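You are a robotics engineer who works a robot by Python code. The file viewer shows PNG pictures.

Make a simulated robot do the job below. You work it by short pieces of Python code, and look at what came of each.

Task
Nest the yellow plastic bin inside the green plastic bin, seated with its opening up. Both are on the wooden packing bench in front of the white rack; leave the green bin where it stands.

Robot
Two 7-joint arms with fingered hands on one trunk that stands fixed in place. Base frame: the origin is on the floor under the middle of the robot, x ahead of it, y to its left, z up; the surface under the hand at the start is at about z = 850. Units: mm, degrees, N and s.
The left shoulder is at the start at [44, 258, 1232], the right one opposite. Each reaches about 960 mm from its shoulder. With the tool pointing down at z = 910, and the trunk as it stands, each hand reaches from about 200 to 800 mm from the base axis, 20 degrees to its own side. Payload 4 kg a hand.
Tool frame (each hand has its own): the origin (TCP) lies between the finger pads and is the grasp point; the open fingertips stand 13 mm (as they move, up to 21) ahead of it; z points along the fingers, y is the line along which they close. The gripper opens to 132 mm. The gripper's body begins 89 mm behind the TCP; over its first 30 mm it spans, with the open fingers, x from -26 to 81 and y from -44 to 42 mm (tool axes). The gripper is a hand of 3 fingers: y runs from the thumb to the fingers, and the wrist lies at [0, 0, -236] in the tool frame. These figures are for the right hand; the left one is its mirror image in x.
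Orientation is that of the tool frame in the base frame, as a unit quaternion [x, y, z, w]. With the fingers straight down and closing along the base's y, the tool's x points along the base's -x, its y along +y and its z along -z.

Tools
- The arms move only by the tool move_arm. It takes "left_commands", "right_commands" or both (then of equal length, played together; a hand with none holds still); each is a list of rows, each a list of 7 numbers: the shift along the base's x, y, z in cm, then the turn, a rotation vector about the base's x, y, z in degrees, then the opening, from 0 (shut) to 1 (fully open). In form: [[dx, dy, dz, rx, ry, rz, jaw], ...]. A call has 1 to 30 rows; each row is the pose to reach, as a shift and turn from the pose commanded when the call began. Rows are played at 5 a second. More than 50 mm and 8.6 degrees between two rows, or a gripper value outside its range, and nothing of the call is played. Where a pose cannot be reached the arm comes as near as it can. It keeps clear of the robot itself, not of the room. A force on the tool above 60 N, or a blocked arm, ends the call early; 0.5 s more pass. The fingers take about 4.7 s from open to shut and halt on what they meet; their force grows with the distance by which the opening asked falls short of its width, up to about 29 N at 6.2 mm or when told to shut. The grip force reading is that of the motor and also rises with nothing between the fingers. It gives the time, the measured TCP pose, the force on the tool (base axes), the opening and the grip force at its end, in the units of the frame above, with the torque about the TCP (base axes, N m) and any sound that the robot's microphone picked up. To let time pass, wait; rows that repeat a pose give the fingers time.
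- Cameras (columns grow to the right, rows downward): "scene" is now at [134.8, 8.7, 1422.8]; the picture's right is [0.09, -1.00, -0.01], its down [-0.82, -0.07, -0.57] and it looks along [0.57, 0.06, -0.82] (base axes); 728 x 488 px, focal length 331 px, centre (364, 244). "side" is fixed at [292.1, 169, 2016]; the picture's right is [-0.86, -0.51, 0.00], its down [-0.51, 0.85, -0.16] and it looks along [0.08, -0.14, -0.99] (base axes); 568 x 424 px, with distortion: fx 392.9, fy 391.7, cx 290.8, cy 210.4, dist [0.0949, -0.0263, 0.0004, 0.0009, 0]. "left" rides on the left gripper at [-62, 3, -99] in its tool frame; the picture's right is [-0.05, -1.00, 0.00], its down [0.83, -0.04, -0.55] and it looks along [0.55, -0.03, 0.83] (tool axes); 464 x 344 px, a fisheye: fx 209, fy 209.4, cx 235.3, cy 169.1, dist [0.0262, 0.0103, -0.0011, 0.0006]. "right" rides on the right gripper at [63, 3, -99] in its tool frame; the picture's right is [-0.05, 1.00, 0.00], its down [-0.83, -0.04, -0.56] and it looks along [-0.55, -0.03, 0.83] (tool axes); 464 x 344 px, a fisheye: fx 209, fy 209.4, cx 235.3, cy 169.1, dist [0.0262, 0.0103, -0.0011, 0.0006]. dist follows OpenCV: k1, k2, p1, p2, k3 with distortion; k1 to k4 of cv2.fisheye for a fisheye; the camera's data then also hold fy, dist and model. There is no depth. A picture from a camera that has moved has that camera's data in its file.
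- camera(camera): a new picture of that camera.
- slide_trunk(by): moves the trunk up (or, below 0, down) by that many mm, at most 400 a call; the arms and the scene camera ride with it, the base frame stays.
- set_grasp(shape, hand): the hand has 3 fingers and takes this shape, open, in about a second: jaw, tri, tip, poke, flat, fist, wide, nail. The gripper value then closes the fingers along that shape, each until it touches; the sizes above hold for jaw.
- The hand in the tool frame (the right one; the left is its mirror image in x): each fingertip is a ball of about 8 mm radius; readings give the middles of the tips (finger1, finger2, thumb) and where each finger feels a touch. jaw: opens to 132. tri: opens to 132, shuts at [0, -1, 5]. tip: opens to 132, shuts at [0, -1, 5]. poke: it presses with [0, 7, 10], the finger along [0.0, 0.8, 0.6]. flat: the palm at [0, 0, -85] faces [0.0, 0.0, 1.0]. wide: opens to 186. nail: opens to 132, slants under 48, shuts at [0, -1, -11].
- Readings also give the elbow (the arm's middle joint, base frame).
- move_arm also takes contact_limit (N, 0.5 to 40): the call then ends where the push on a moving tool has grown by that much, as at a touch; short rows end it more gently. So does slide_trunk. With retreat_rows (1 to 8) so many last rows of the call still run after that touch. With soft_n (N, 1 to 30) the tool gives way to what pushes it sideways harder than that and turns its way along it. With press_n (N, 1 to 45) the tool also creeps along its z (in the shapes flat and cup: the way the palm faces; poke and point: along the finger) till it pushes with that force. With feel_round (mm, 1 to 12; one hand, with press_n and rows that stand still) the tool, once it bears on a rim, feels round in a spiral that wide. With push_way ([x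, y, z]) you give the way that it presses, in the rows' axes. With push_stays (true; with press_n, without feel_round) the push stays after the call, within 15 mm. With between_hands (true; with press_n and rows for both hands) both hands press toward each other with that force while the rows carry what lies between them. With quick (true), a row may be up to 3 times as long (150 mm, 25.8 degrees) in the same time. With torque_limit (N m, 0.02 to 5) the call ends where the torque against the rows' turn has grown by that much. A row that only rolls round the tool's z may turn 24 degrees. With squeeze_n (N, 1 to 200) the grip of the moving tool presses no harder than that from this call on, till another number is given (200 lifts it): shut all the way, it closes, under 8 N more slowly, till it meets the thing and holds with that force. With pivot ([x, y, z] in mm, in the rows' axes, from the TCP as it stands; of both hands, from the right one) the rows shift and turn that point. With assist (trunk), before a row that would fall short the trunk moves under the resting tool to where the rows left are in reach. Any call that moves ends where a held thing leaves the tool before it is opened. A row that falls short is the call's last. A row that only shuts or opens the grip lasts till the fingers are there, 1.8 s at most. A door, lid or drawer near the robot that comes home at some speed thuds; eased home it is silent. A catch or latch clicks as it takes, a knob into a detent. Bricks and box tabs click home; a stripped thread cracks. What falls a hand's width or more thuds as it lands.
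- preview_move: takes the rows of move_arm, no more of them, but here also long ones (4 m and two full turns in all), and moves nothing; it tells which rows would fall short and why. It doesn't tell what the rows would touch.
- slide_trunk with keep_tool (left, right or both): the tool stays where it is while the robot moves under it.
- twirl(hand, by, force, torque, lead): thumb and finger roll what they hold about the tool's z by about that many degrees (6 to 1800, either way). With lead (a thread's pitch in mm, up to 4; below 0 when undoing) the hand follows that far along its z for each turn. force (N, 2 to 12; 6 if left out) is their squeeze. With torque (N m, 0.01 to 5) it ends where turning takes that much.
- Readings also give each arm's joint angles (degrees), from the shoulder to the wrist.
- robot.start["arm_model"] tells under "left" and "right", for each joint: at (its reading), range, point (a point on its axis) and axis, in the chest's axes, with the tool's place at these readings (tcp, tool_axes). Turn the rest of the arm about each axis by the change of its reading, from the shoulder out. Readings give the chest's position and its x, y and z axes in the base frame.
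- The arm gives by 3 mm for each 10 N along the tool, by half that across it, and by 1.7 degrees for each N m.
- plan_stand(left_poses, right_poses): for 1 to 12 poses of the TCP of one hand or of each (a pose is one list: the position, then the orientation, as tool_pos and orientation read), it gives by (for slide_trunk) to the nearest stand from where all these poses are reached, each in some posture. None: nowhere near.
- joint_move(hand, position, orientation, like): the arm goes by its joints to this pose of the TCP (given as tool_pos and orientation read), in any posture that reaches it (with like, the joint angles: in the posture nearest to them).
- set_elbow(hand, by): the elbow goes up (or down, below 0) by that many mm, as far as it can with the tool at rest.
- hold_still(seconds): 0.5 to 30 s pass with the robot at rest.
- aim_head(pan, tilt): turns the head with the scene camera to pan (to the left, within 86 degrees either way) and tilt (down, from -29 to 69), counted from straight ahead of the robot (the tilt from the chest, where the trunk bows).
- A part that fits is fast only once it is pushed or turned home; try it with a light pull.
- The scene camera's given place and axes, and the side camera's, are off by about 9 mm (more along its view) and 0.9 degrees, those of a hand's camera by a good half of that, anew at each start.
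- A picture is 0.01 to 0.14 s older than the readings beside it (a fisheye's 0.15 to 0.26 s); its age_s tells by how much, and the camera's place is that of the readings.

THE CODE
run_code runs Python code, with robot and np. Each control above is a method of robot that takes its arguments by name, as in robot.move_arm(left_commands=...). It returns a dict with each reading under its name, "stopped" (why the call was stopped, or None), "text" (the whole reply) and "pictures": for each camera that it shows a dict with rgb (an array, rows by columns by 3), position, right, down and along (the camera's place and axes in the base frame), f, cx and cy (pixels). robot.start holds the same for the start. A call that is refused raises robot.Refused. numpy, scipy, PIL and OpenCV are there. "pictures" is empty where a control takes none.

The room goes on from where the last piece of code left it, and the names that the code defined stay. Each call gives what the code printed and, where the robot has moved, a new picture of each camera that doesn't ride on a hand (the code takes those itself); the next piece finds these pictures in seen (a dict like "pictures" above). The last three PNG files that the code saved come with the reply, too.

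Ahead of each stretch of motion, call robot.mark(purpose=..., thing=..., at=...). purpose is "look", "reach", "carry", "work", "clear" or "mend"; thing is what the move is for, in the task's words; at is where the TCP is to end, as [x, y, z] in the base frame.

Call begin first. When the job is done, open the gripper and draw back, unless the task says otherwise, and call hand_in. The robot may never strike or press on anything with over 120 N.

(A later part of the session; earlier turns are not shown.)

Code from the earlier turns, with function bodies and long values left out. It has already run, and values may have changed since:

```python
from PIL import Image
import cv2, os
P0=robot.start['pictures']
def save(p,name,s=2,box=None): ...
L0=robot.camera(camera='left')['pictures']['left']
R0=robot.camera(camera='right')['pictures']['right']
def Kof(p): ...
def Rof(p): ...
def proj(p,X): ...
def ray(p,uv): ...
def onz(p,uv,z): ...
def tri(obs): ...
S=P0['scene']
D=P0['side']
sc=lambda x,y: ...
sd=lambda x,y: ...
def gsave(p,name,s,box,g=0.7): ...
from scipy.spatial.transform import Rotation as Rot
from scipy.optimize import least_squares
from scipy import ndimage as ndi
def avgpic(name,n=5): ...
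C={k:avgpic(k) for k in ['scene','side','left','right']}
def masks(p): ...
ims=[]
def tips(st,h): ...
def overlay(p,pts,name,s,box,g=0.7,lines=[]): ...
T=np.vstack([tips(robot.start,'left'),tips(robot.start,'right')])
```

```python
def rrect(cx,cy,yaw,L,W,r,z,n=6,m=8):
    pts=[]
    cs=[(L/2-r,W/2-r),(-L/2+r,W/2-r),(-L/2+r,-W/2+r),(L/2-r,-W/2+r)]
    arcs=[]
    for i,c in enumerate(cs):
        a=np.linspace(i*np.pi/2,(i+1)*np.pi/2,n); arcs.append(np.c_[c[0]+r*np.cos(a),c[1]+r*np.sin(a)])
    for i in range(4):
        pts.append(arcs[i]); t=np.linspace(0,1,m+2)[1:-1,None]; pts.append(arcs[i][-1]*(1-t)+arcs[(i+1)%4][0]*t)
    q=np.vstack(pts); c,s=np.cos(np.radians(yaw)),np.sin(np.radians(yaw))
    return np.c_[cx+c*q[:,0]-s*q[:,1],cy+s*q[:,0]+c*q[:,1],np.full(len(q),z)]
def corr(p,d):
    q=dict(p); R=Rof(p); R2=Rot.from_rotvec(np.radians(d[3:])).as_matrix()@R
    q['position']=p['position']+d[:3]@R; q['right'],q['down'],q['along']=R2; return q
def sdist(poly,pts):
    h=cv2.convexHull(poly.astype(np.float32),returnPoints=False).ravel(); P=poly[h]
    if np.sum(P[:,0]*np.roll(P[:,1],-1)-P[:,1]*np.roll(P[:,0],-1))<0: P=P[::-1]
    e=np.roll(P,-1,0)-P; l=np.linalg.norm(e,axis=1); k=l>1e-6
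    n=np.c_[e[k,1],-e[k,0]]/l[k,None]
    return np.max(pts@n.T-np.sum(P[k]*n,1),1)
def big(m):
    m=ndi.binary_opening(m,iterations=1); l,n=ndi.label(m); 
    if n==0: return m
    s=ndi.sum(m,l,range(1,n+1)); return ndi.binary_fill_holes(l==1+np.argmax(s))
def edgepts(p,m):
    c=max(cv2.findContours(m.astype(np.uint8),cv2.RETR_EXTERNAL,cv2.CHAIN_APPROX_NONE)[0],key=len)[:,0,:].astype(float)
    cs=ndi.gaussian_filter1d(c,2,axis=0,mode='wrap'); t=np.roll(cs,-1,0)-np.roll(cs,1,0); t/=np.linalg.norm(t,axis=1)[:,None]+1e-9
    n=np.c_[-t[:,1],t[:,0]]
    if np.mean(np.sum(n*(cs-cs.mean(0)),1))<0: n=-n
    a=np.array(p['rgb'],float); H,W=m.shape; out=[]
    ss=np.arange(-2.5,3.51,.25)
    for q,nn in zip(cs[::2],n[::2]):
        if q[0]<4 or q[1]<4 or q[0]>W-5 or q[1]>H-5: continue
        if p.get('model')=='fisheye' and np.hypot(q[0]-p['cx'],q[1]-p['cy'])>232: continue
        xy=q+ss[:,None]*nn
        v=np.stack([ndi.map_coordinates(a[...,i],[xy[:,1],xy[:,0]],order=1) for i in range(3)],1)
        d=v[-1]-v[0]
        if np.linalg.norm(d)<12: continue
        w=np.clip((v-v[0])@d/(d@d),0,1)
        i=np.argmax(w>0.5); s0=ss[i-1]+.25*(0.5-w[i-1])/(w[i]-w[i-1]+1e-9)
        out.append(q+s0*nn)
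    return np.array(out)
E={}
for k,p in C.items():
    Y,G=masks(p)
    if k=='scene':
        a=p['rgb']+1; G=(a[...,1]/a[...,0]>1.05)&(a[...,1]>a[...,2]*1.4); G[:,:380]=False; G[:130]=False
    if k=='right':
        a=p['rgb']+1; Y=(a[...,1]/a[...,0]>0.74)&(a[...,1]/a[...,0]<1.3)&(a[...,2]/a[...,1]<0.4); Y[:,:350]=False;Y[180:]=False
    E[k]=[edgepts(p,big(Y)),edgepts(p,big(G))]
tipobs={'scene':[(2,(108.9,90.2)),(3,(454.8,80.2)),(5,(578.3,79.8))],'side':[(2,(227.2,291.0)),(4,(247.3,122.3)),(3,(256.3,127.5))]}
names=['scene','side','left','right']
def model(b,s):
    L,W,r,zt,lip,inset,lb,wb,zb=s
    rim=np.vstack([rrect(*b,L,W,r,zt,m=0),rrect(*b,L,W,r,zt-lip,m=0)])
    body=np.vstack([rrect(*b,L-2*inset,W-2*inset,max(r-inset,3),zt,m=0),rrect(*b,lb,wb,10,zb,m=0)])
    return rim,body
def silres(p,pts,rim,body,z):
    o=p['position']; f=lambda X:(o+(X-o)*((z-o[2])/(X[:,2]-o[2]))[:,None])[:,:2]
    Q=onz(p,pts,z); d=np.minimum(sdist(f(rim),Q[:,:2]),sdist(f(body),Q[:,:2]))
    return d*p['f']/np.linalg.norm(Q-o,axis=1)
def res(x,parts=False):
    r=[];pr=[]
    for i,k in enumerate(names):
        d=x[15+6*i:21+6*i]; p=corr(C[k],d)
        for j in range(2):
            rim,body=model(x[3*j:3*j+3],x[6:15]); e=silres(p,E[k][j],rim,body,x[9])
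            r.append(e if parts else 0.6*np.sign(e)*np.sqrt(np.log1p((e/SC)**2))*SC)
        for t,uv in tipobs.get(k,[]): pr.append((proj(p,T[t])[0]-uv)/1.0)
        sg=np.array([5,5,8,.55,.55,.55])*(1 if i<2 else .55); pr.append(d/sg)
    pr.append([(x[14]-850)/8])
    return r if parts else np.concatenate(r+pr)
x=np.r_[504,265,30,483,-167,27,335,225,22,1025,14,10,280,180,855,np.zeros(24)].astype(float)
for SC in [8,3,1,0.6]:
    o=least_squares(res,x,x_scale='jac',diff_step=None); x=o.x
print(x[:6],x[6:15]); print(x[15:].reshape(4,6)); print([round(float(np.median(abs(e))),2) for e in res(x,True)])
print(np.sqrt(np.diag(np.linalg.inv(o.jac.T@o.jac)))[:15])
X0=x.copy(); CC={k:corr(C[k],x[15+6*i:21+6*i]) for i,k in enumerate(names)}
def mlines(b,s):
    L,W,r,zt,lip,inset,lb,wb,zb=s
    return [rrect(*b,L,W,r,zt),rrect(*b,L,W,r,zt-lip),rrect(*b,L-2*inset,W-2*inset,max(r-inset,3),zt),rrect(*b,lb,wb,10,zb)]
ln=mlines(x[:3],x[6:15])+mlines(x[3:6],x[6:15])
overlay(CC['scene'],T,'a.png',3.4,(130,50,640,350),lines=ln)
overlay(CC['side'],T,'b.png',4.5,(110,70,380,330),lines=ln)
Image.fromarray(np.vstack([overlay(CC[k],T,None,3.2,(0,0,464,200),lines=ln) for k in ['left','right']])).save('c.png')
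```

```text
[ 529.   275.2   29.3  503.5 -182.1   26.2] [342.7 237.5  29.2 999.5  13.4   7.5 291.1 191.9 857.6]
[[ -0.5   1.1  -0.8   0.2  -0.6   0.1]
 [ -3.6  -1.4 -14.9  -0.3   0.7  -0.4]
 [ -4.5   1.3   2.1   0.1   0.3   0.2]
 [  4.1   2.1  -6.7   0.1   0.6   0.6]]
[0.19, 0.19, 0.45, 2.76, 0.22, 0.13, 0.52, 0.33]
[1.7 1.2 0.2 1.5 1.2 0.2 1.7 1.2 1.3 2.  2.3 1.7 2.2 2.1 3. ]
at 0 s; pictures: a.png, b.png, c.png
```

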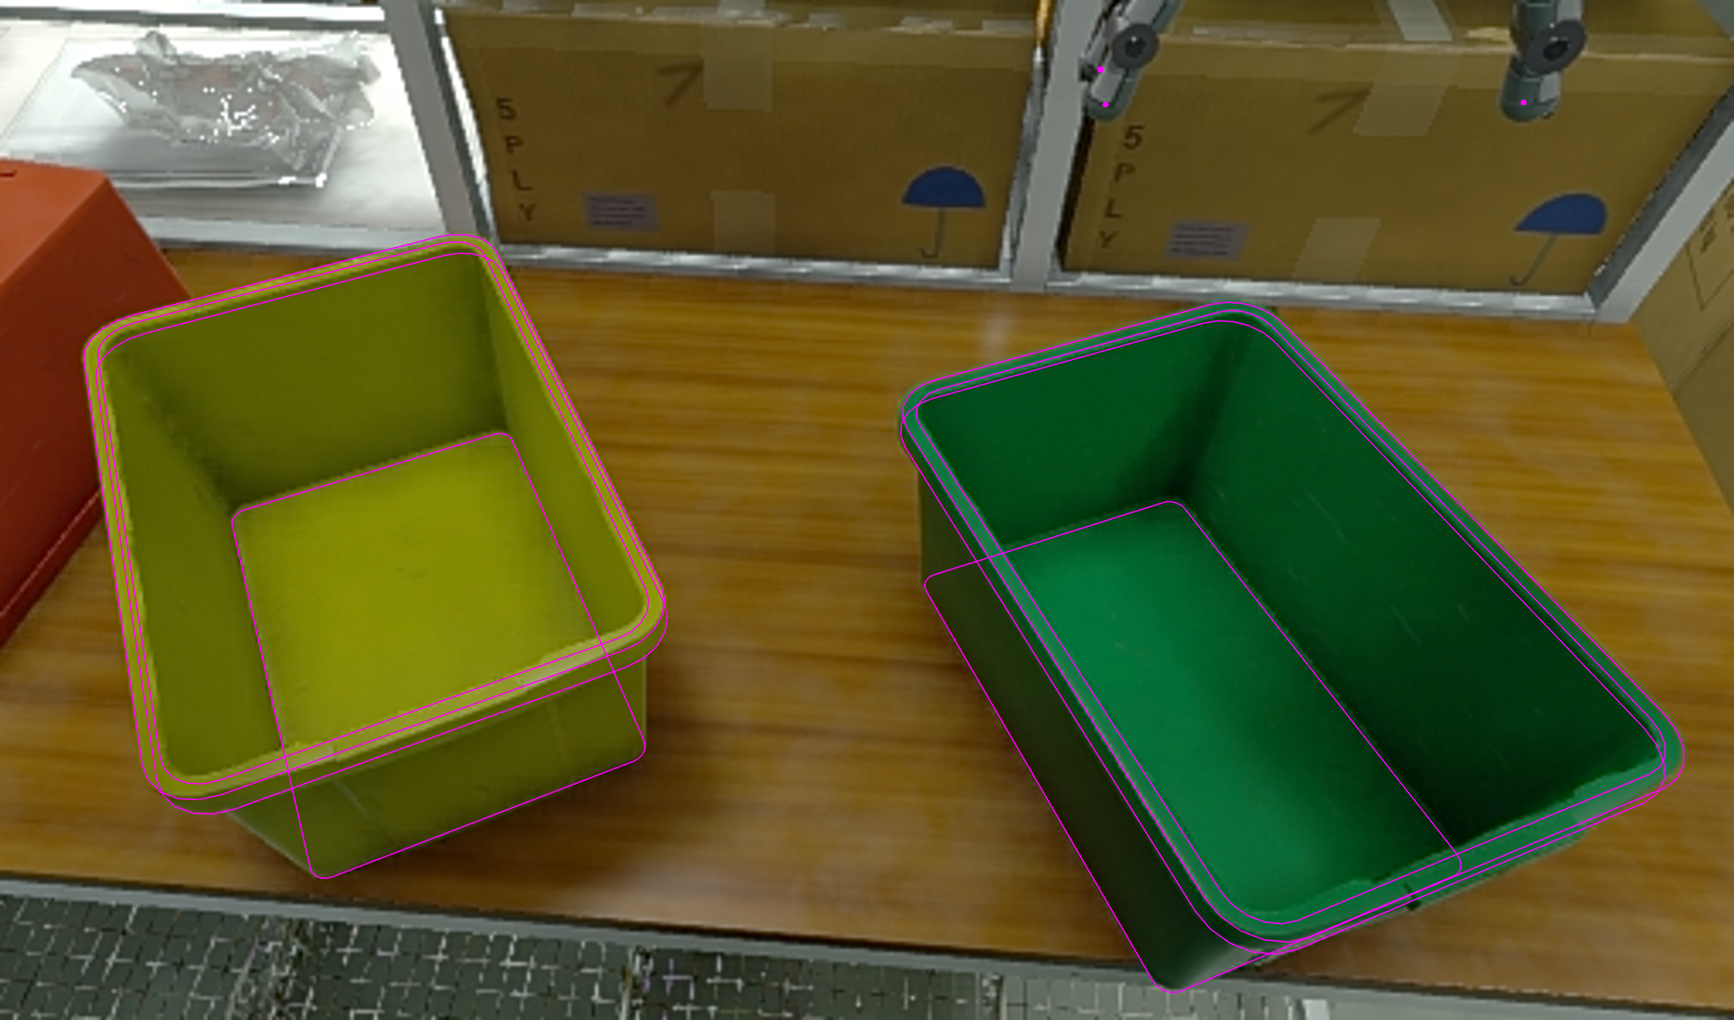

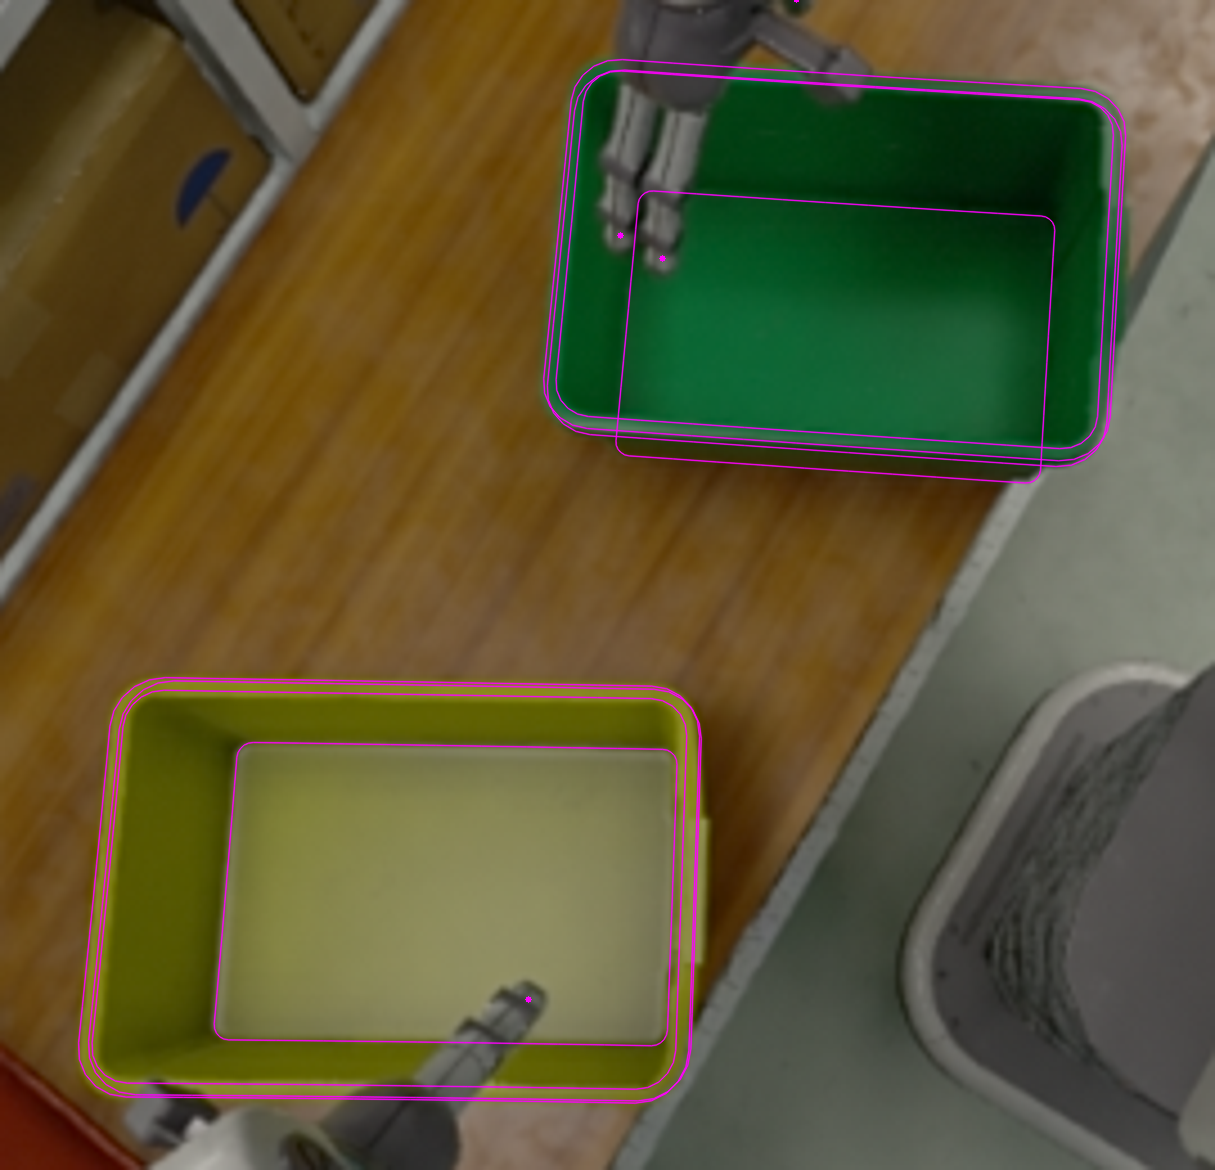

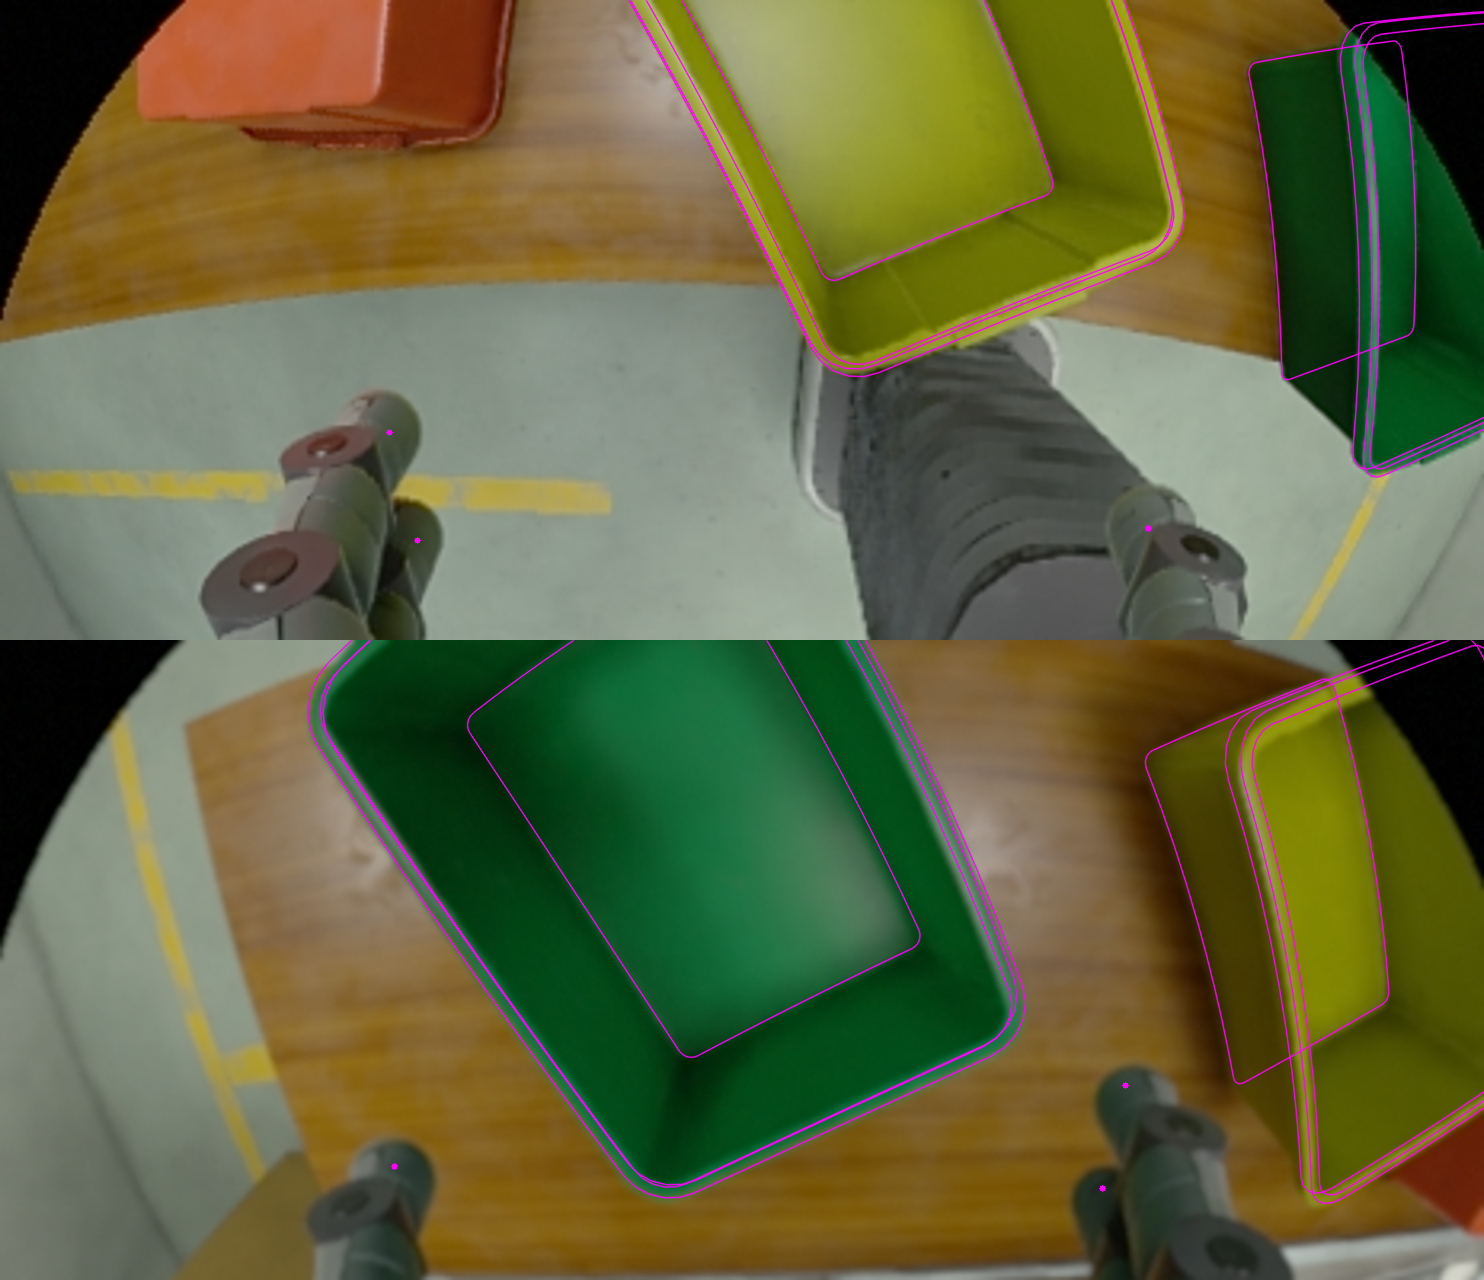

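```python
tipobs['left']=[(0,(119.3,133.4)),(1,(127.8,166.2)),(2,(359,163.7))]
tipobs['right']=[(5,(122.5,169)),(3,(353.7,144.3)),(4,(345,174.7))]
o=least_squares(res,x,x_scale='jac'); x=o.x
print(x[:6],x[6:15]); print(x[15:].reshape(4,6)); print([round(float(np.median(abs(e))),2) for e in res(x,True)])
X0=x.copy(); CC={k:corr(C[k],x[15+6*i:21+6*i]) for i,k in enumerate(names)}
print('rack foot',onz(CC['scene'],[(272,127),(435,135),(605,144)],852))
print('bench edge',onz(CC['scene'],[(0,296),(716,352)],852))
print('red',onz(CC['scene'],[(120,248),(160,200)],852),onz(CC['side'],[(94,290)],852))
# inner rim edge of the yellow bin, in the bin's frame
def inbin(Q,b):
    c,s=np.cos(np.radians(b[2])),np.sin(np.radians(b[2])); d=np.atleast_2d(Q)[:,:2]-b[:2]; return np.c_[c*d[:,0]+s*d[:,1],-s*d[:,0]+c*d[:,1]]
ca=lambda L:(np.array(L)+.5)/6-.5+[140,105]
print(inbin(onz(CC['scene'],ca([(140,400),(172,600),(197,760),(220,930),(860,265),(930,400),(1000,560),(1050,660),(450,180)]),x[9]),x[:3]))
def quat(yaw): return list((Rot.from_euler('z',yaw,degrees=True)*Rot.from_quat([0,1,0,0])).as_quat())
def grips(b,z,h=113,u=0):
    a=np.radians(b[2]); n=np.array([-np.sin(a),np.cos(a),0]); t=np.array([np.cos(a),np.sin(a),0]); c=np.array([b[0],b[1],z])+u*t
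    return c+h*n,c-h*n
Yb,Gb=x[:3].copy(),x[3:6].copy()
way=[(Yb,1070),(Yb,990),(Yb,1170),((Yb+Gb)/2,1170),(Gb,1170),(Gb,1015)]
print(robot.plan_stand(left_poses=[list(grips(b,z)[0])+quat(b[2]) for b,z in way],right_poses=[list(grips(b,z)[1])+quat(b[2]) for b,z in way])['text'])
st=robot.start
Lr=[list((grips(b,z)[0]-st['left_tool_pos'])/10)+[0,0,b[2],.45] for b,z in way]
Rr=[list((grips(b,z)[1]-st['right_tool_pos'])/10)+[0,0,b[2],.45] for b,z in way]
print(robot.preview_move(left_commands=Lr,right_commands=Rr)['text'])
```

```text
[ 527.8  275.    29.2  502.  -182.3   26.2] [342.3 237.3  29.2 998.8  12.6   7.5 290.8 191.9 856.5]
[[ -1.1   0.2  -1.1   0.4  -0.6  -0. ]
 [ -5.3  -2.2 -14.5  -0.2   0.5  -0.4]
 [ -3.8   2.1   3.7   0.1   0.3   0.3]
 [  2.9  -1.3  -6.1   0.4   0.5   0.6]]
[0.24, 0.23, 0.47, 2.73, 0.22, 0.14, 0.48, 0.44]
rack foot [[ 892.1  326.3  852. ]
 [ 894.4 -120.6  852. ]
 [ 893.9 -566.2  852. ]]
bench edge [[ 348.4  716.7  852. ]
 [ 349.5 -577.3  852. ]]
red [[471.8 545.  852. ]
 [607.  519.2 852. ]] [[780.6 494.5 852. ]]
[[  90.1  107.8]
 [   1.8  107.9]
 [ -59.8  108.2]
 [-117.7  109.2]
 [  59.  -109.9]
 [  -9.9 -111.3]
 [ -80.8 -109.4]
 [-121.6 -110. ]
 [ 157.5    2.5]]
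by: None
left hand would fall short: row 5, 6 (row 5: joint 2 at its end (1 is at the shoulder); short by 156.0 mm and 1.0 degrees; another posture of the arm reaches the last pose; with assist the robot looks for a place from which the rows are in reach)
right hand would fall short: row 3 (row 3: the arm would meet the robot's body; short by 27.0 mm and 0.0 degrees; another posture of the arm reaches the last pose; with assist the robot looks for a place from which the rows are in reach)
left fingertips at the last pose, as now bent (base frame): [[429.0, -9.0, 1011.0], [408.0, -20.0, 1011.0], [484.0, -148.0, 1012.0]]
right fingertips at the last pose, as now bent (base frame): [[506.0, -224.0, 1010.0], [527.0, -213.0, 1010.0], [582.0, -352.0, 1011.0]]
at 0 s; pictures: scene, side
```

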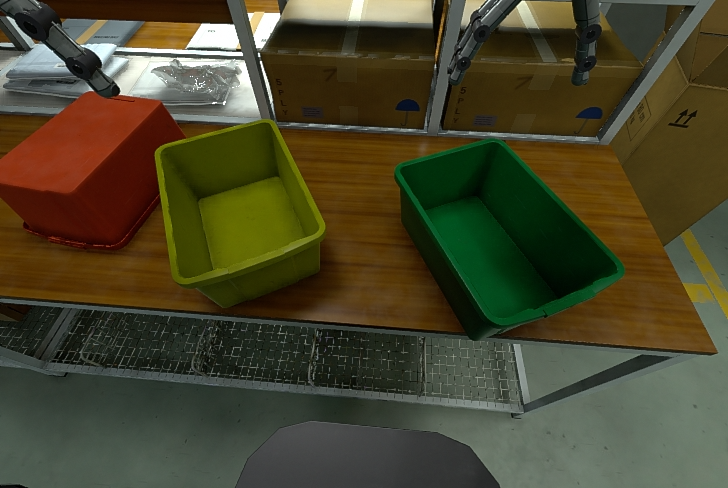

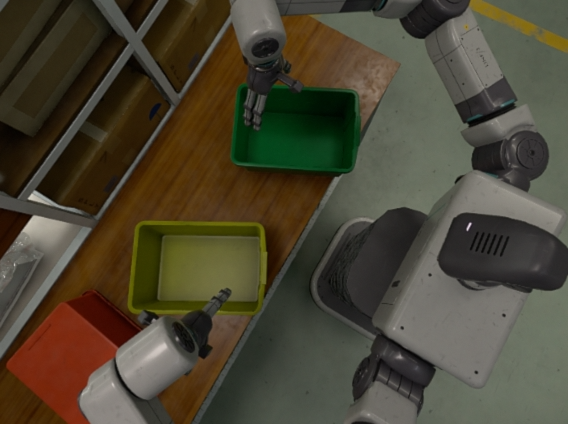

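```python
AM=robot.start['arm_model']
def fk(h,q,st):
    m=AM[h]; R=np.eye(3); t=np.zeros(3); pts=[]
    for a,p,q0,qq in zip(m['axis'],m['point'],m['at'],q):
        a=np.array(a)/np.linalg.norm(a);p=np.array(p); pts.append(R@p+t)
        Ri=cv2.Rodrigues(a*np.radians(qq-q0))[0]; t=t+R@(p-Ri@p); R=R@Ri
    Rc=np.array(st['chest axes']).T; pc=np.array(st['chest position'])
    return Rc@(R@np.array(m['tcp'])+t)+pc, Rc@R@np.array(m['tool_axes']).T, np.array(pts)@Rc.T+pc
def ik(h,pos,qt,q0,st,w=0.02,wl=0.0):
    rg=np.array(AM[h]['range']); Rt=Rot.from_quat(qt).as_matrix(); mid=rg.mean(1); hw=(rg[:,1]-rg[:,0])/2
    def f(q):
        p,R,_=fk(h,q,st); return np.r_[p-pos,300*Rot.from_matrix(R@Rt.T).as_rotvec(),w*(q-q0),wl*((q-mid)/hw)**3]
    o=least_squares(f,np.clip(q0,rg[:,0]+1,rg[:,1]-1),bounds=(rg[:,0],rg[:,1])); return o.x,np.linalg.norm(o.fun[:6])
for h,i in [('left',0),('right',1)]:
    print(h,fk(h,st[h+'_joint angles'],st)[0])
    for b,z in way:
        pos=grips(b,z)[i]
        q,e=ik(h,pos,quat(b[2]),np.array([90,40,-70,80,-80,90,-40 if i==0 else 130.]),st,w=0.002,wl=1)
        print(pos,q,round(e,1),fk(h,q,st)[2][3],robot.plan_stand(**{h+'_poses':[list(pos)+quat(b[2])]})['text'])
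```

```text
left [ 391.6  336.8 1261.7]
[ 472.6  373.6 1070. ] [106.7  74.5 -92.  102.2 -85.4  97.6 -32.8] 0.0 [ 162.9  576.5 1254.5] by: 0.0
[472.6 373.6 990. ] [ 92.9  75.4 -87.5 103.4 -90.8  89.8 -32.7] 0.0 [ 159.8  578.3 1228.1] by: 0.0
[ 472.6  373.6 1170. ] [123.   70.4 -97.8  96.8 -78.7 106.6 -33.4] 0.0 [ 172.9  567.3 1294.3] by: 0.0
[ 462.3  146.4 1170. ] [ 125.1   43.6 -101.2   99.6  -67.9   95.7   -7.2] 0.0 [ 279.9  469.6 1357.7] by: 0.0
[ 452.   -80.9 1170. ] [ 124.     8.6 -100.    78.9  -61.8   90.5    4.1] 0.0 [ 346.6  278.1 1388.3] by: 0.0
[ 452.   -80.9 1015. ] [ 107.2    9.5 -100.8   84.6  -77.9   82.4    9.5] 0.0 [ 378.3  283.3 1294. ] by: -100.0
right [ 542.  -144.7 1210.7]
[ 583.   176.4 1070. ] [104.9 -19.7 -96.6  26.4 -77.6  93.3 106.7] 0.0 [ 349.7 -114.6 1277.8] by: -100.0
[583.  176.4 990. ] [ 96.6 -18.7 -94.4  28.8 -85.6  88.4 108.1] 0.0 [ 355.6 -120.3 1234.4] by: -200.0
[ 583.   176.4 1170. ] [ 115.4  -23.  -105.    18.5  -62.8   99.4  102.3] 5.8 [ 329.9  -98.  1325.9] by: None
[ 567.5  -53.7 1170. ] [ 121.7   20.8 -104.4   70.3  -65.8   93.8  109.5] 0.0 [ 342.8 -350.7 1368.7] by: 0.0
[ 552.  -283.6 1170. ] [ 123.2   51.1 -103.8   83.2  -74.1   99.7   95.1] 0.0 [ 258.  -503.7 1335.2] by: 0.0
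[ 552.  -283.6 1015. ] [103.5  55.2 -97.7  89.5 -85.6  88.6  97.7] 0.0 [ 262.1 -519.6 1257.9] by: 0.0
at 0 s; pictures: scene, side
```

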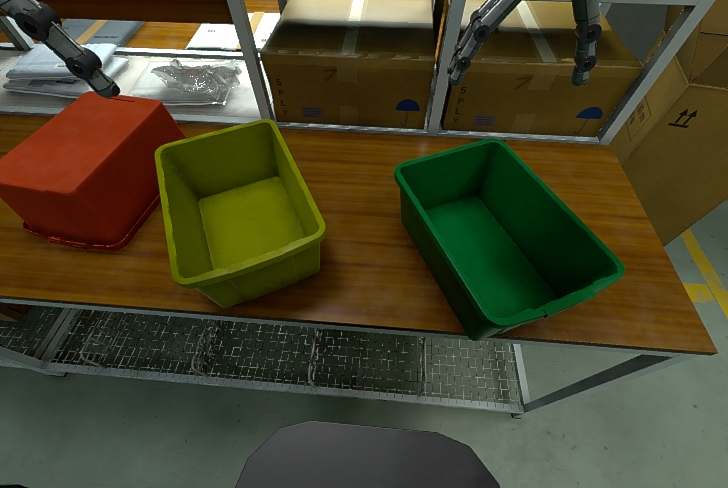

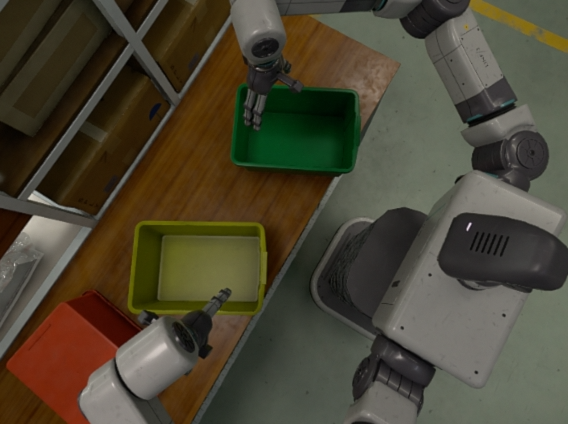

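```python
def quatl(yaw,lean): return (Rot.from_euler('z',yaw,degrees=True)*Rot.from_euler('y',-lean,degrees=True)*Rot.from_quat([0,1,0,0])).as_quat()
def row(st,h,pos,qt,jaw):
    return list((np.array(pos)-st[h+'_tool_pos'])/10)+list((Rot.from_quat(qt)*Rot.from_quat(st[h+'_orientation']).inv()).as_rotvec(degrees=True))+[jaw]
print(Rot.from_quat(quatl(29,15)).apply([0,0,1])*100)
for lean in [10,15,20]:
    Rr=[row(st,'right',grips(b,z)[1],quatl(b[2],lean),.4) for b,z in way]
    print(lean,robot.preview_move(right_commands=Rr)['text'].split('\n')[0])
    print(robot.plan_stand(right_poses=[list(grips(b,z)[1])+list(quatl(b[2],lean)) for b,z in way])['text'], robot.plan_stand(left_poses=[list(grips(b,z)[0])+list(quatl(b[2],lean)) for b,z in way])['text'])
    for b,z in way[1:3]: print(ik('right',grips(b,z)[1],quatl(b[2],lean),np.array([90,40,-70,80,-80,90,130.]),st,w=0.002,wl=1))
# mirror of the left arm's poses over the green bin
Rr=[row(st,'right',grips(b,z)[0]*[1,-1,1],quatl(0,0),.4) for b,z in way[4:]]
print('mirror',robot.preview_move(right_commands=Rr)['text'].split('\n')[0])
qs=np.array(st['left_joint angles'])
pl=grips(Yb,1120)[0]
for seed in [[100,70,-85,100,-85,98,-33],[95,60,-75,100,-85,98,-33]]:
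    qe,e=ik('left',pl,quat(Yb[2]),np.array(seed,float),st,w=0.01,wl=.5); print(qe,e)
    for t in np.linspace(0,1,9):
        p,R,pts=fk('left',qs+(qe-qs)*t,st); print(p,R[:,2]*100,pts[3])
```

```text
[ 22.6  12.5 -96.6]
10 every row is in reach
by: -100.0 by: 0.0
(array([ 97.5,  -9. , -94. ,  48.5, -90.8,  79.1, 118.6]), np.float64(0.0044022924627696155))
(array([115.9, -12.3, -96.1,  39.5, -73.5,  89.3, 112.8]), np.float64(0.007862651593610298))
15 every row is in reach
by: -100.0 by: 0.0
(array([ 97.3,  -5.5, -93.4,  55.7, -95. ,  75.2, 123.1]), np.float64(0.00310865800714935))
(array([116. ,  -7.9, -94.6,  48.2, -77. ,  84.5, 117.3]), np.float64(0.004645330156669167))
20 every row is in reach
by: -100.0 by: 0.0
(array([  96.8,   -2.5,  -92.6,   62.1, -100. ,   71.9,  127.4]), np.float64(0.002561416590473033))
(array([115.8,  -4.3, -93.2,  55.5, -81.3,  80.2, 121.5]), np.float64(0.0031554628996916883))
mirror every row is in reach
[107.   72.8 -85.3 100.  -84.  104.4 -32.7] 0.000978864734569457
[ 391.6  336.8 1261.7] [   0.1   -0.  -100. ] [  68.6  521.4 1447.7]
[ 383.7  399.  1255.4] [  4.9  -5.6 -99.7] [  32.2  548.6 1410.6]
[ 377.1  441.1 1233.6] [  7.6 -12.2 -99. ] [  12.7  570.2 1365.9]
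[ 378.3  461.2 1202.8] [  8.2 -18.7 -97.9] [  11.3  585.8 1320.2]
[ 389.1  460.8 1170.6] [  7.  -23.5 -97. ] [  26.9  595.1 1279.9]
[ 407.5  444.6 1143.7] [  4.3 -25.  -96.7] [  56.2  598.  1250.7]
[ 429.5  419.5 1125.7] [  1.4 -21.9 -97.6] [  94.1  595.  1236.8]
[ 451.8  393.2 1117.8] [ -0.5 -13.6 -99.1] [ 134.4  586.4 1240.1]
[ 472.6  373.6 1120. ] [  -0.    0. -100.] [ 171.1  572.9 1260.4]
[101.3  72.5 -78.7 100.  -85.4 106.  -32.5] 0.0010149352320312972
[ 391.6  336.8 1261.7] [   0.1   -0.  -100. ] [  68.6  521.4 1447.7]
[ 384.2  397.4 1255.3] [  4.6  -5.1 -99.8] [  34.3  548.4 1411. ]
[ 378.   439.1 1234.4] [  7.1 -11.2 -99.1] [  15.9  570.  1367.1]
[ 378.9  460.  1204.5] [  7.7 -17.1 -98.2] [  14.5  585.6 1322.1]
[ 389.   461.5 1173. ] [  6.5 -21.5 -97.4] [  29.3  594.9 1281.9]
[ 406.5  447.3 1146.1] [  4.  -23.  -97.2] [  57.5  597.9 1251.7]
[ 428.3  423.3 1127.5] [  1.3 -20.2 -97.9] [  94.6  594.9 1235.4]
[ 451.   396.4 1118.7] [ -0.5 -12.6 -99.2] [ 135.3  586.2 1235.3]
[ 472.6  373.6 1120. ] [  -0.    0. -100.] [ 173.8  572.4 1251.4]
at 0 s; pictures: scene, side
```

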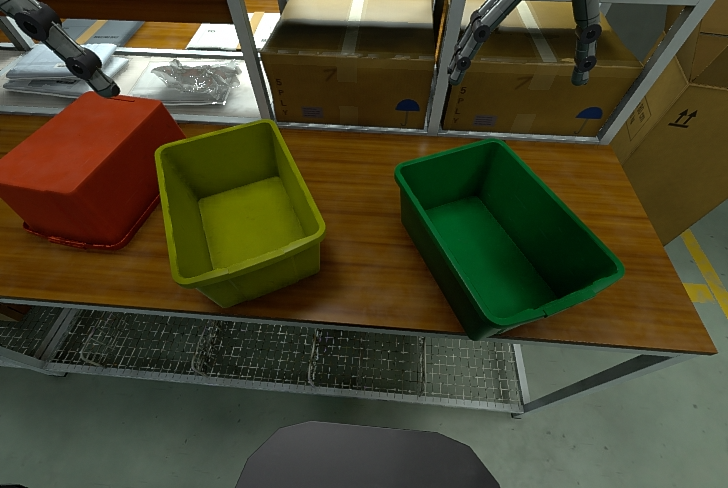

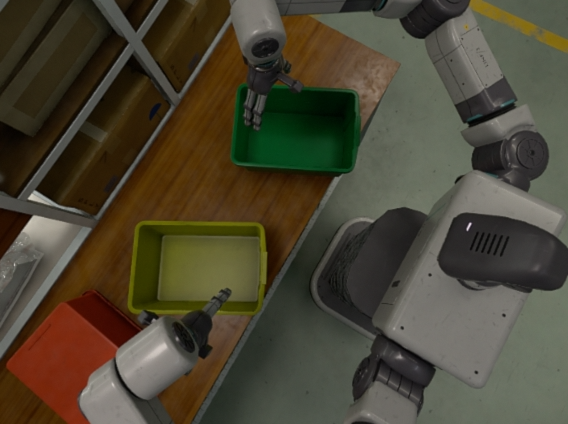

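```python
LL,LR=10,15
pl=grips(Yb,1120)[0]
qe,e=ik('left',pl,quatl(Yb[2],LL),np.array([100,70,-85,100,-85,98,-33.]),st,w=0.01,wl=.5); print(qe,e)
robot.mark(purpose='reach',thing='yellow plastic bin',at=[float(v) for v in pl])
st=robot.joint_move(hand='left',position=[float(v) for v in pl],orientation=[float(v) for v in quatl(Yb[2],LL)],like=[float(v) for v in qe])
print(st['text'])
Lr=[row(st,'left',grips(b,z)[0],quatl(b[2],LL),.4) for b,z in way]
Rr=[row(st,'right',grips(b,z)[1],quatl(b[2],LR),.4) for b,z in way]
print(robot.preview_move(left_commands=Lr,right_commands=Rr)['text'])
L1=avgpic('left'); st1=st
ln=mlines(x[:3],x[6:15])+mlines(x[3:6],x[6:15])
overlay(corr(L1,x[27:33]),tips(st,'left'),'a.png',3,(0,0,464,344),lines=ln);
```

```text
[106.9  75.8 -83.3 107.9 -90.9 100.9 -29.5] 0.0008161947636456506
time: 5.0
left_tool_pos: [473.3, 373.8, 1120.3]
left_orientation: [-0.253, 0.964, 0.023, 0.083]
left_wrist_force: [-1.0, 0.3, 0.3]
left_moment: [0.0, 0.03, 0.01]
left_opening: 132.2
left_grasp_force: 0.0
left_shape: jaw
left_fingertips: [[-12.0, 74.8, 4.9], [12.7, 74.4, 5.3], [-0.2, -75.8, 3.7]]
left_joint angles: [105.1, 76.0, -80.6, 108.7, -91.0, 101.9, -28.8]
left_elbow: [153.4, 580.2, 1255.0]
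right_tool_pos: [547.8, -142.9, 1208.0]
right_orientation: [0.0, 1.0, -0.001, -0.001]
right_wrist_force: [0.6, 0.4, -0.1]
right_moment: [0.0, 0.01, 0.01]
right_opening: 132.0
right_grasp_force: 0.1
right_shape: jaw
right_fingertips: [[12.1, 74.0, 5.1], [-12.1, 74.4, 4.9], [0.2, -75.2, 3.9]]
right_joint angles: [111.3, 34.3, -80.8, 79.0, -80.5, 109.7, 137.4]
right_elbow: [334.7, -422.7, 1313.1]
trunk travel left (down, up): [-263.0, 199.0]
chest position: [10.5, 2.7, 1235.0]
chest axes: [[0.9943, -0.0001, -0.1069], [0.0, 1.0, -0.0009], [0.1069, 0.0009, 0.9943]]
head pan, tilt: [5.1, 49.2]
every row is in reach
left fingertips at the last pose, as now bent (base frame): [[430.0, -9.0, 1012.0], [409.0, -19.0, 1007.0], [485.0, -148.0, 1011.0]]
right fingertips at the last pose, as now bent (base frame): [[507.0, -223.0, 1007.0], [528.0, -213.0, 1014.0], [584.0, -352.0, 1011.0]]
at 5 s; pictures: scene, side, a.png
```

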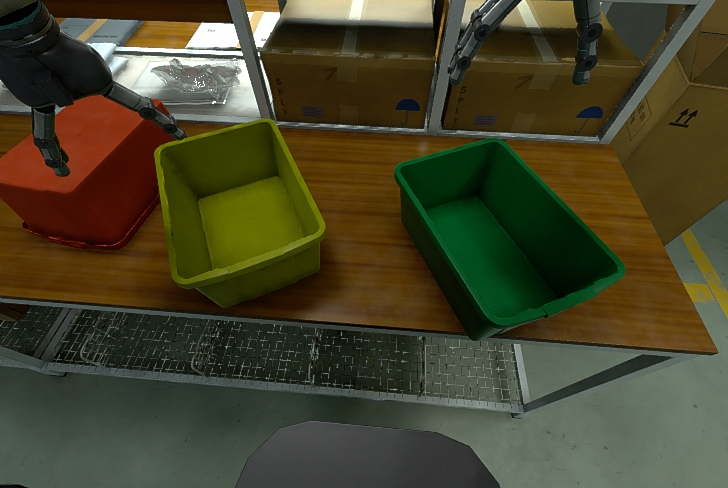

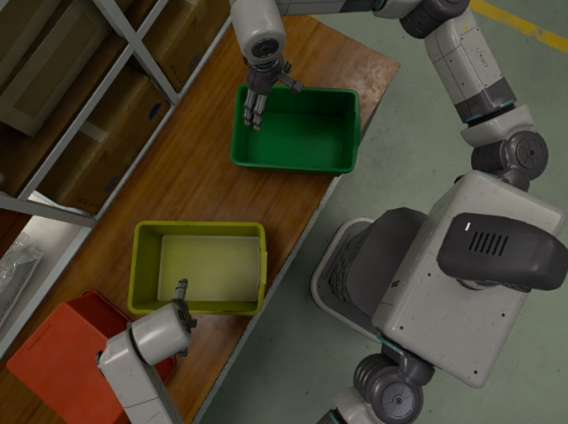

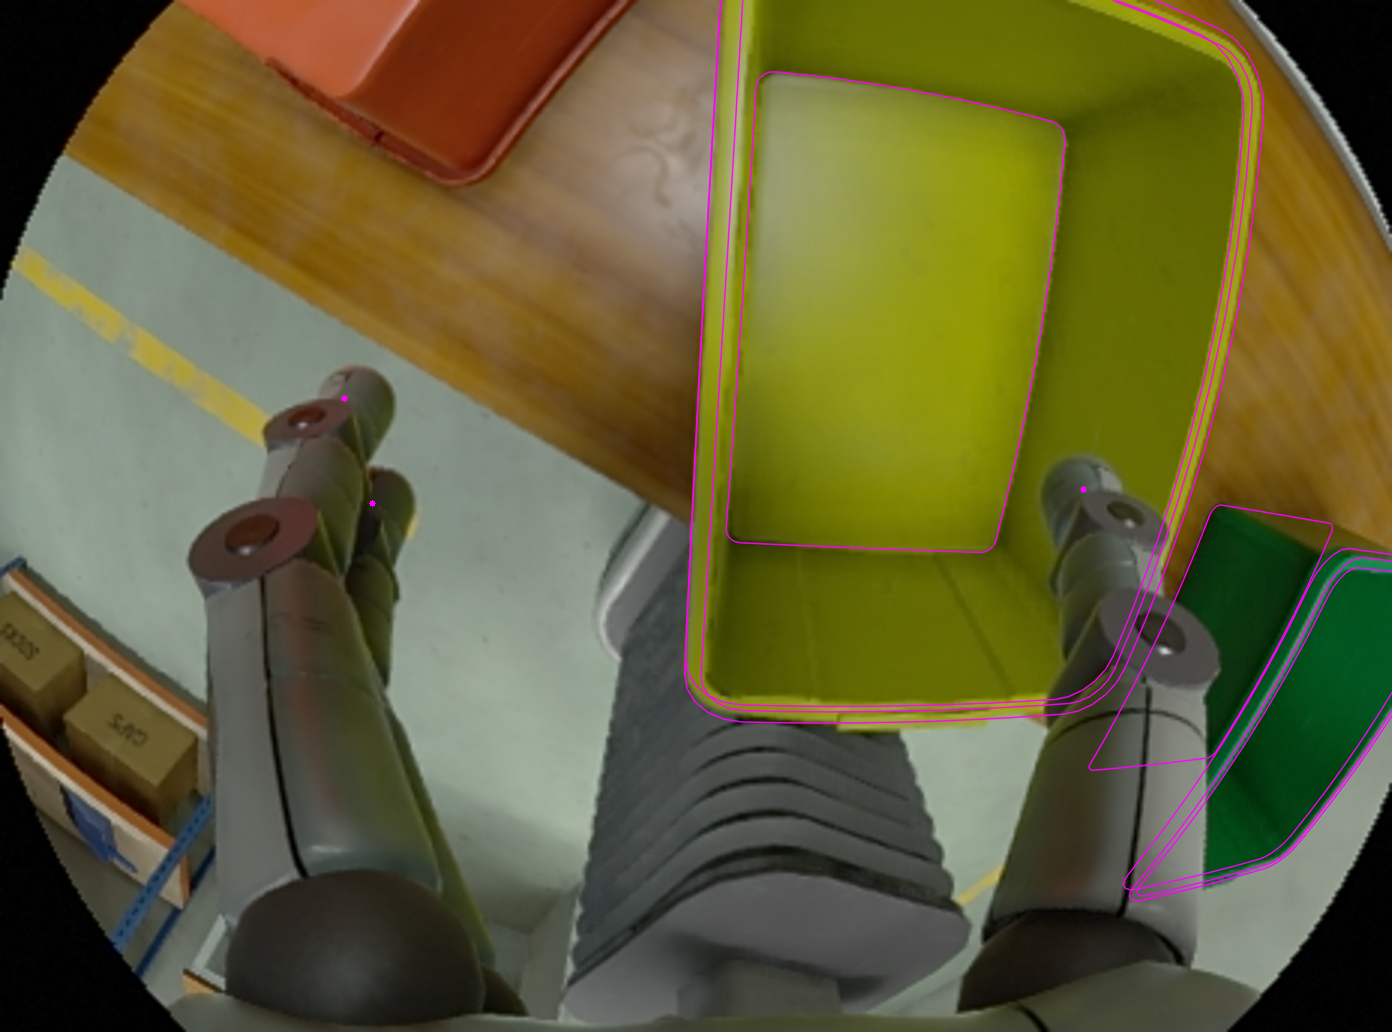

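```python
from math import comb
def bez(P,t):
    P=np.array(P,float); n=len(P)-1; return sum(comb(n,i)*(1-t)**(n-i)*t**i*P[i] for i in range(n+1))
sm=lambda t:(lambda u:u*u*(3-2*u))(np.clip(t,0,1))
ZG=992
gl,gr=grips(Yb,ZG,113.3)
N=20
l0=np.array(st['left_tool_pos']); r0=np.array(st['right_tool_pos'])
rv=(Rot.from_quat(quatl(Yb[2],LR))*Rot.from_quat([0,1,0,0]).inv()).as_rotvec(degrees=True)
Lr=[];Rr=[]
for i in range(1,N+1):
    t=i/N; s=sm(t); jaw=max(0.36,1-i*0.042)
    pr=bez([r0,(r0+gr)/2+[0,20,70],gr+[-5,-3,130],gr+[0,0,60],gr],s)
    Lr.append([float(v) for v in np.r_[(gl-pl)*s/10,0,0,0,jaw]])
    Rr.append([float(v) for v in np.r_[(pr-r0)/10,rv*sm(t/0.7),jaw]])
print(np.array(Rr)); print(np.linalg.norm(np.diff(np.array(Rr)[:,:3],axis=0),axis=1).max())
pv=robot.preview_move(left_commands=Lr,right_commands=Rr)['text']; print(pv)
if pv.startswith('every row'):
    robot.mark(purpose='reach',thing='yellow plastic bin',at=[float(v) for v in gr])
    st=robot.move_arm(left_commands=Lr,right_commands=Rr); print(st['text'])
    L2=avgpic('left');R2=avgpic('right');S2=avgpic('scene'); st2=st
    overlay(corr(L2,x[27:33]),tips(st,'left'),'a.png',3,(0,0,464,344),lines=ln)
    overlay(corr(R2,x[33:39]),tips(st,'right'),'b.png',3,(0,0,464,344),lines=ln)
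    overlay(corr(S2,x[15:21]),np.vstack([tips(st,'left'),tips(st,'right')]),'c.png',5,(90,90,370,320))
```

```text
[[  0.1   0.5  -0.1   0.1  -0.2   0.4   1. ]
 [  0.2   2.   -0.4   0.2  -0.8   1.6   0.9]
 [  0.4   4.3  -0.9   0.5  -1.7   3.4   0.9]
 [  0.7   7.1  -1.7   0.8  -2.9   5.8   0.8]
 [  1.   10.5  -2.5   1.1  -4.3   8.5   0.8]
 [  1.4  14.   -3.6   1.5  -5.8  11.4   0.7]
 [  1.7  17.5  -4.8   1.9  -7.3  14.5   0.7]
 [  2.1  20.8  -6.2   2.3  -8.9  17.6   0.7]
 [  2.4  23.8  -7.8   2.7 -10.4  20.6   0.6]
 [  2.7  26.3  -9.4   3.1 -11.8  23.3   0.6]
 [  2.9  28.3 -11.1   3.4 -12.9  25.6   0.5]
 [  3.1  29.7 -12.9   3.6 -13.9  27.5   0.5]
 [  3.3  30.7 -14.6   3.8 -14.5  28.6   0.5]
 [  3.4  31.3 -16.3   3.8 -14.7  29.1   0.4]
 [  3.5  31.7 -17.7   3.8 -14.7  29.1   0.4]
 [  3.5  31.8 -19.1   3.8 -14.7  29.1   0.4]
 [  3.5  31.9 -20.1   3.8 -14.7  29.1   0.4]
 [  3.5  31.9 -20.9   3.8 -14.7  29.1   0.4]
 [  3.5  31.9 -21.4   3.8 -14.7  29.1   0.4]
 [  3.5  31.9 -21.6   3.8 -14.7  29.1   0.4]]
3.7504155716746728
every row is in reach
left fingertips at the last pose, as now bent (base frame): [[447.0, 445.0, 989.0], [427.0, 433.0, 985.0], [510.0, 309.0, 988.0]]
right fingertips at the last pose, as now bent (base frame): [[535.0, 234.0, 984.0], [556.0, 246.0, 991.0], [618.0, 110.0, 988.0]]
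time: 10.3
left_tool_pos: [471.3, 374.8, 992.7]
left_orientation: [-0.253, 0.964, 0.023, 0.083]
left_wrist_force: [0.6, 0.7, -0.3]
left_moment: [0.0, -0.01, 0.01]
left_opening: 46.8
left_grasp_force: 0.0
left_shape: jaw
left_fingertips: [[-11.2, 31.9, 6.4], [11.8, 32.3, 6.3], [-0.1, -33.8, 3.8]]
left_joint angles: [95.9, 78.8, -89.1, 112.6, -98.8, 86.4, -26.6]
left_elbow: [140.8, 584.2, 1231.7]
right_tool_pos: [581.3, 175.3, 991.2]
right_orientation: [-0.252, 0.959, 0.034, 0.124]
right_wrist_force: [0.4, 0.2, 0.2]
right_moment: [-0.01, -0.01, -0.01]
right_opening: 46.6
right_grasp_force: 0.0
right_shape: jaw
right_fingertips: [[11.5, 31.7, 5.5], [-12.3, 30.8, 5.1], [-0.1, -33.4, 3.7]]
right_joint angles: [98.9, -4.1, -94.4, 58.4, -93.3, 74.9, 124.1]
right_elbow: [381.4, -201.2, 1248.0]
left joints allow a turn about the tool's z of: [140.0, -200.0]
right joints allow a turn about the tool's z of: [50.0, -290.0]
trunk travel left (down, up): [-263.0, 199.0]
chest position: [10.1, 2.5, 1236.0]
chest axes: [[0.9943, -0.0002, -0.1068], [0.0, 1.0, -0.0022], [0.1068, 0.0022, 0.9943]]
head pan, tilt: [5.1, 49.2]
at 10 s; pictures: scene, side, a.png, b.png, c.png
```

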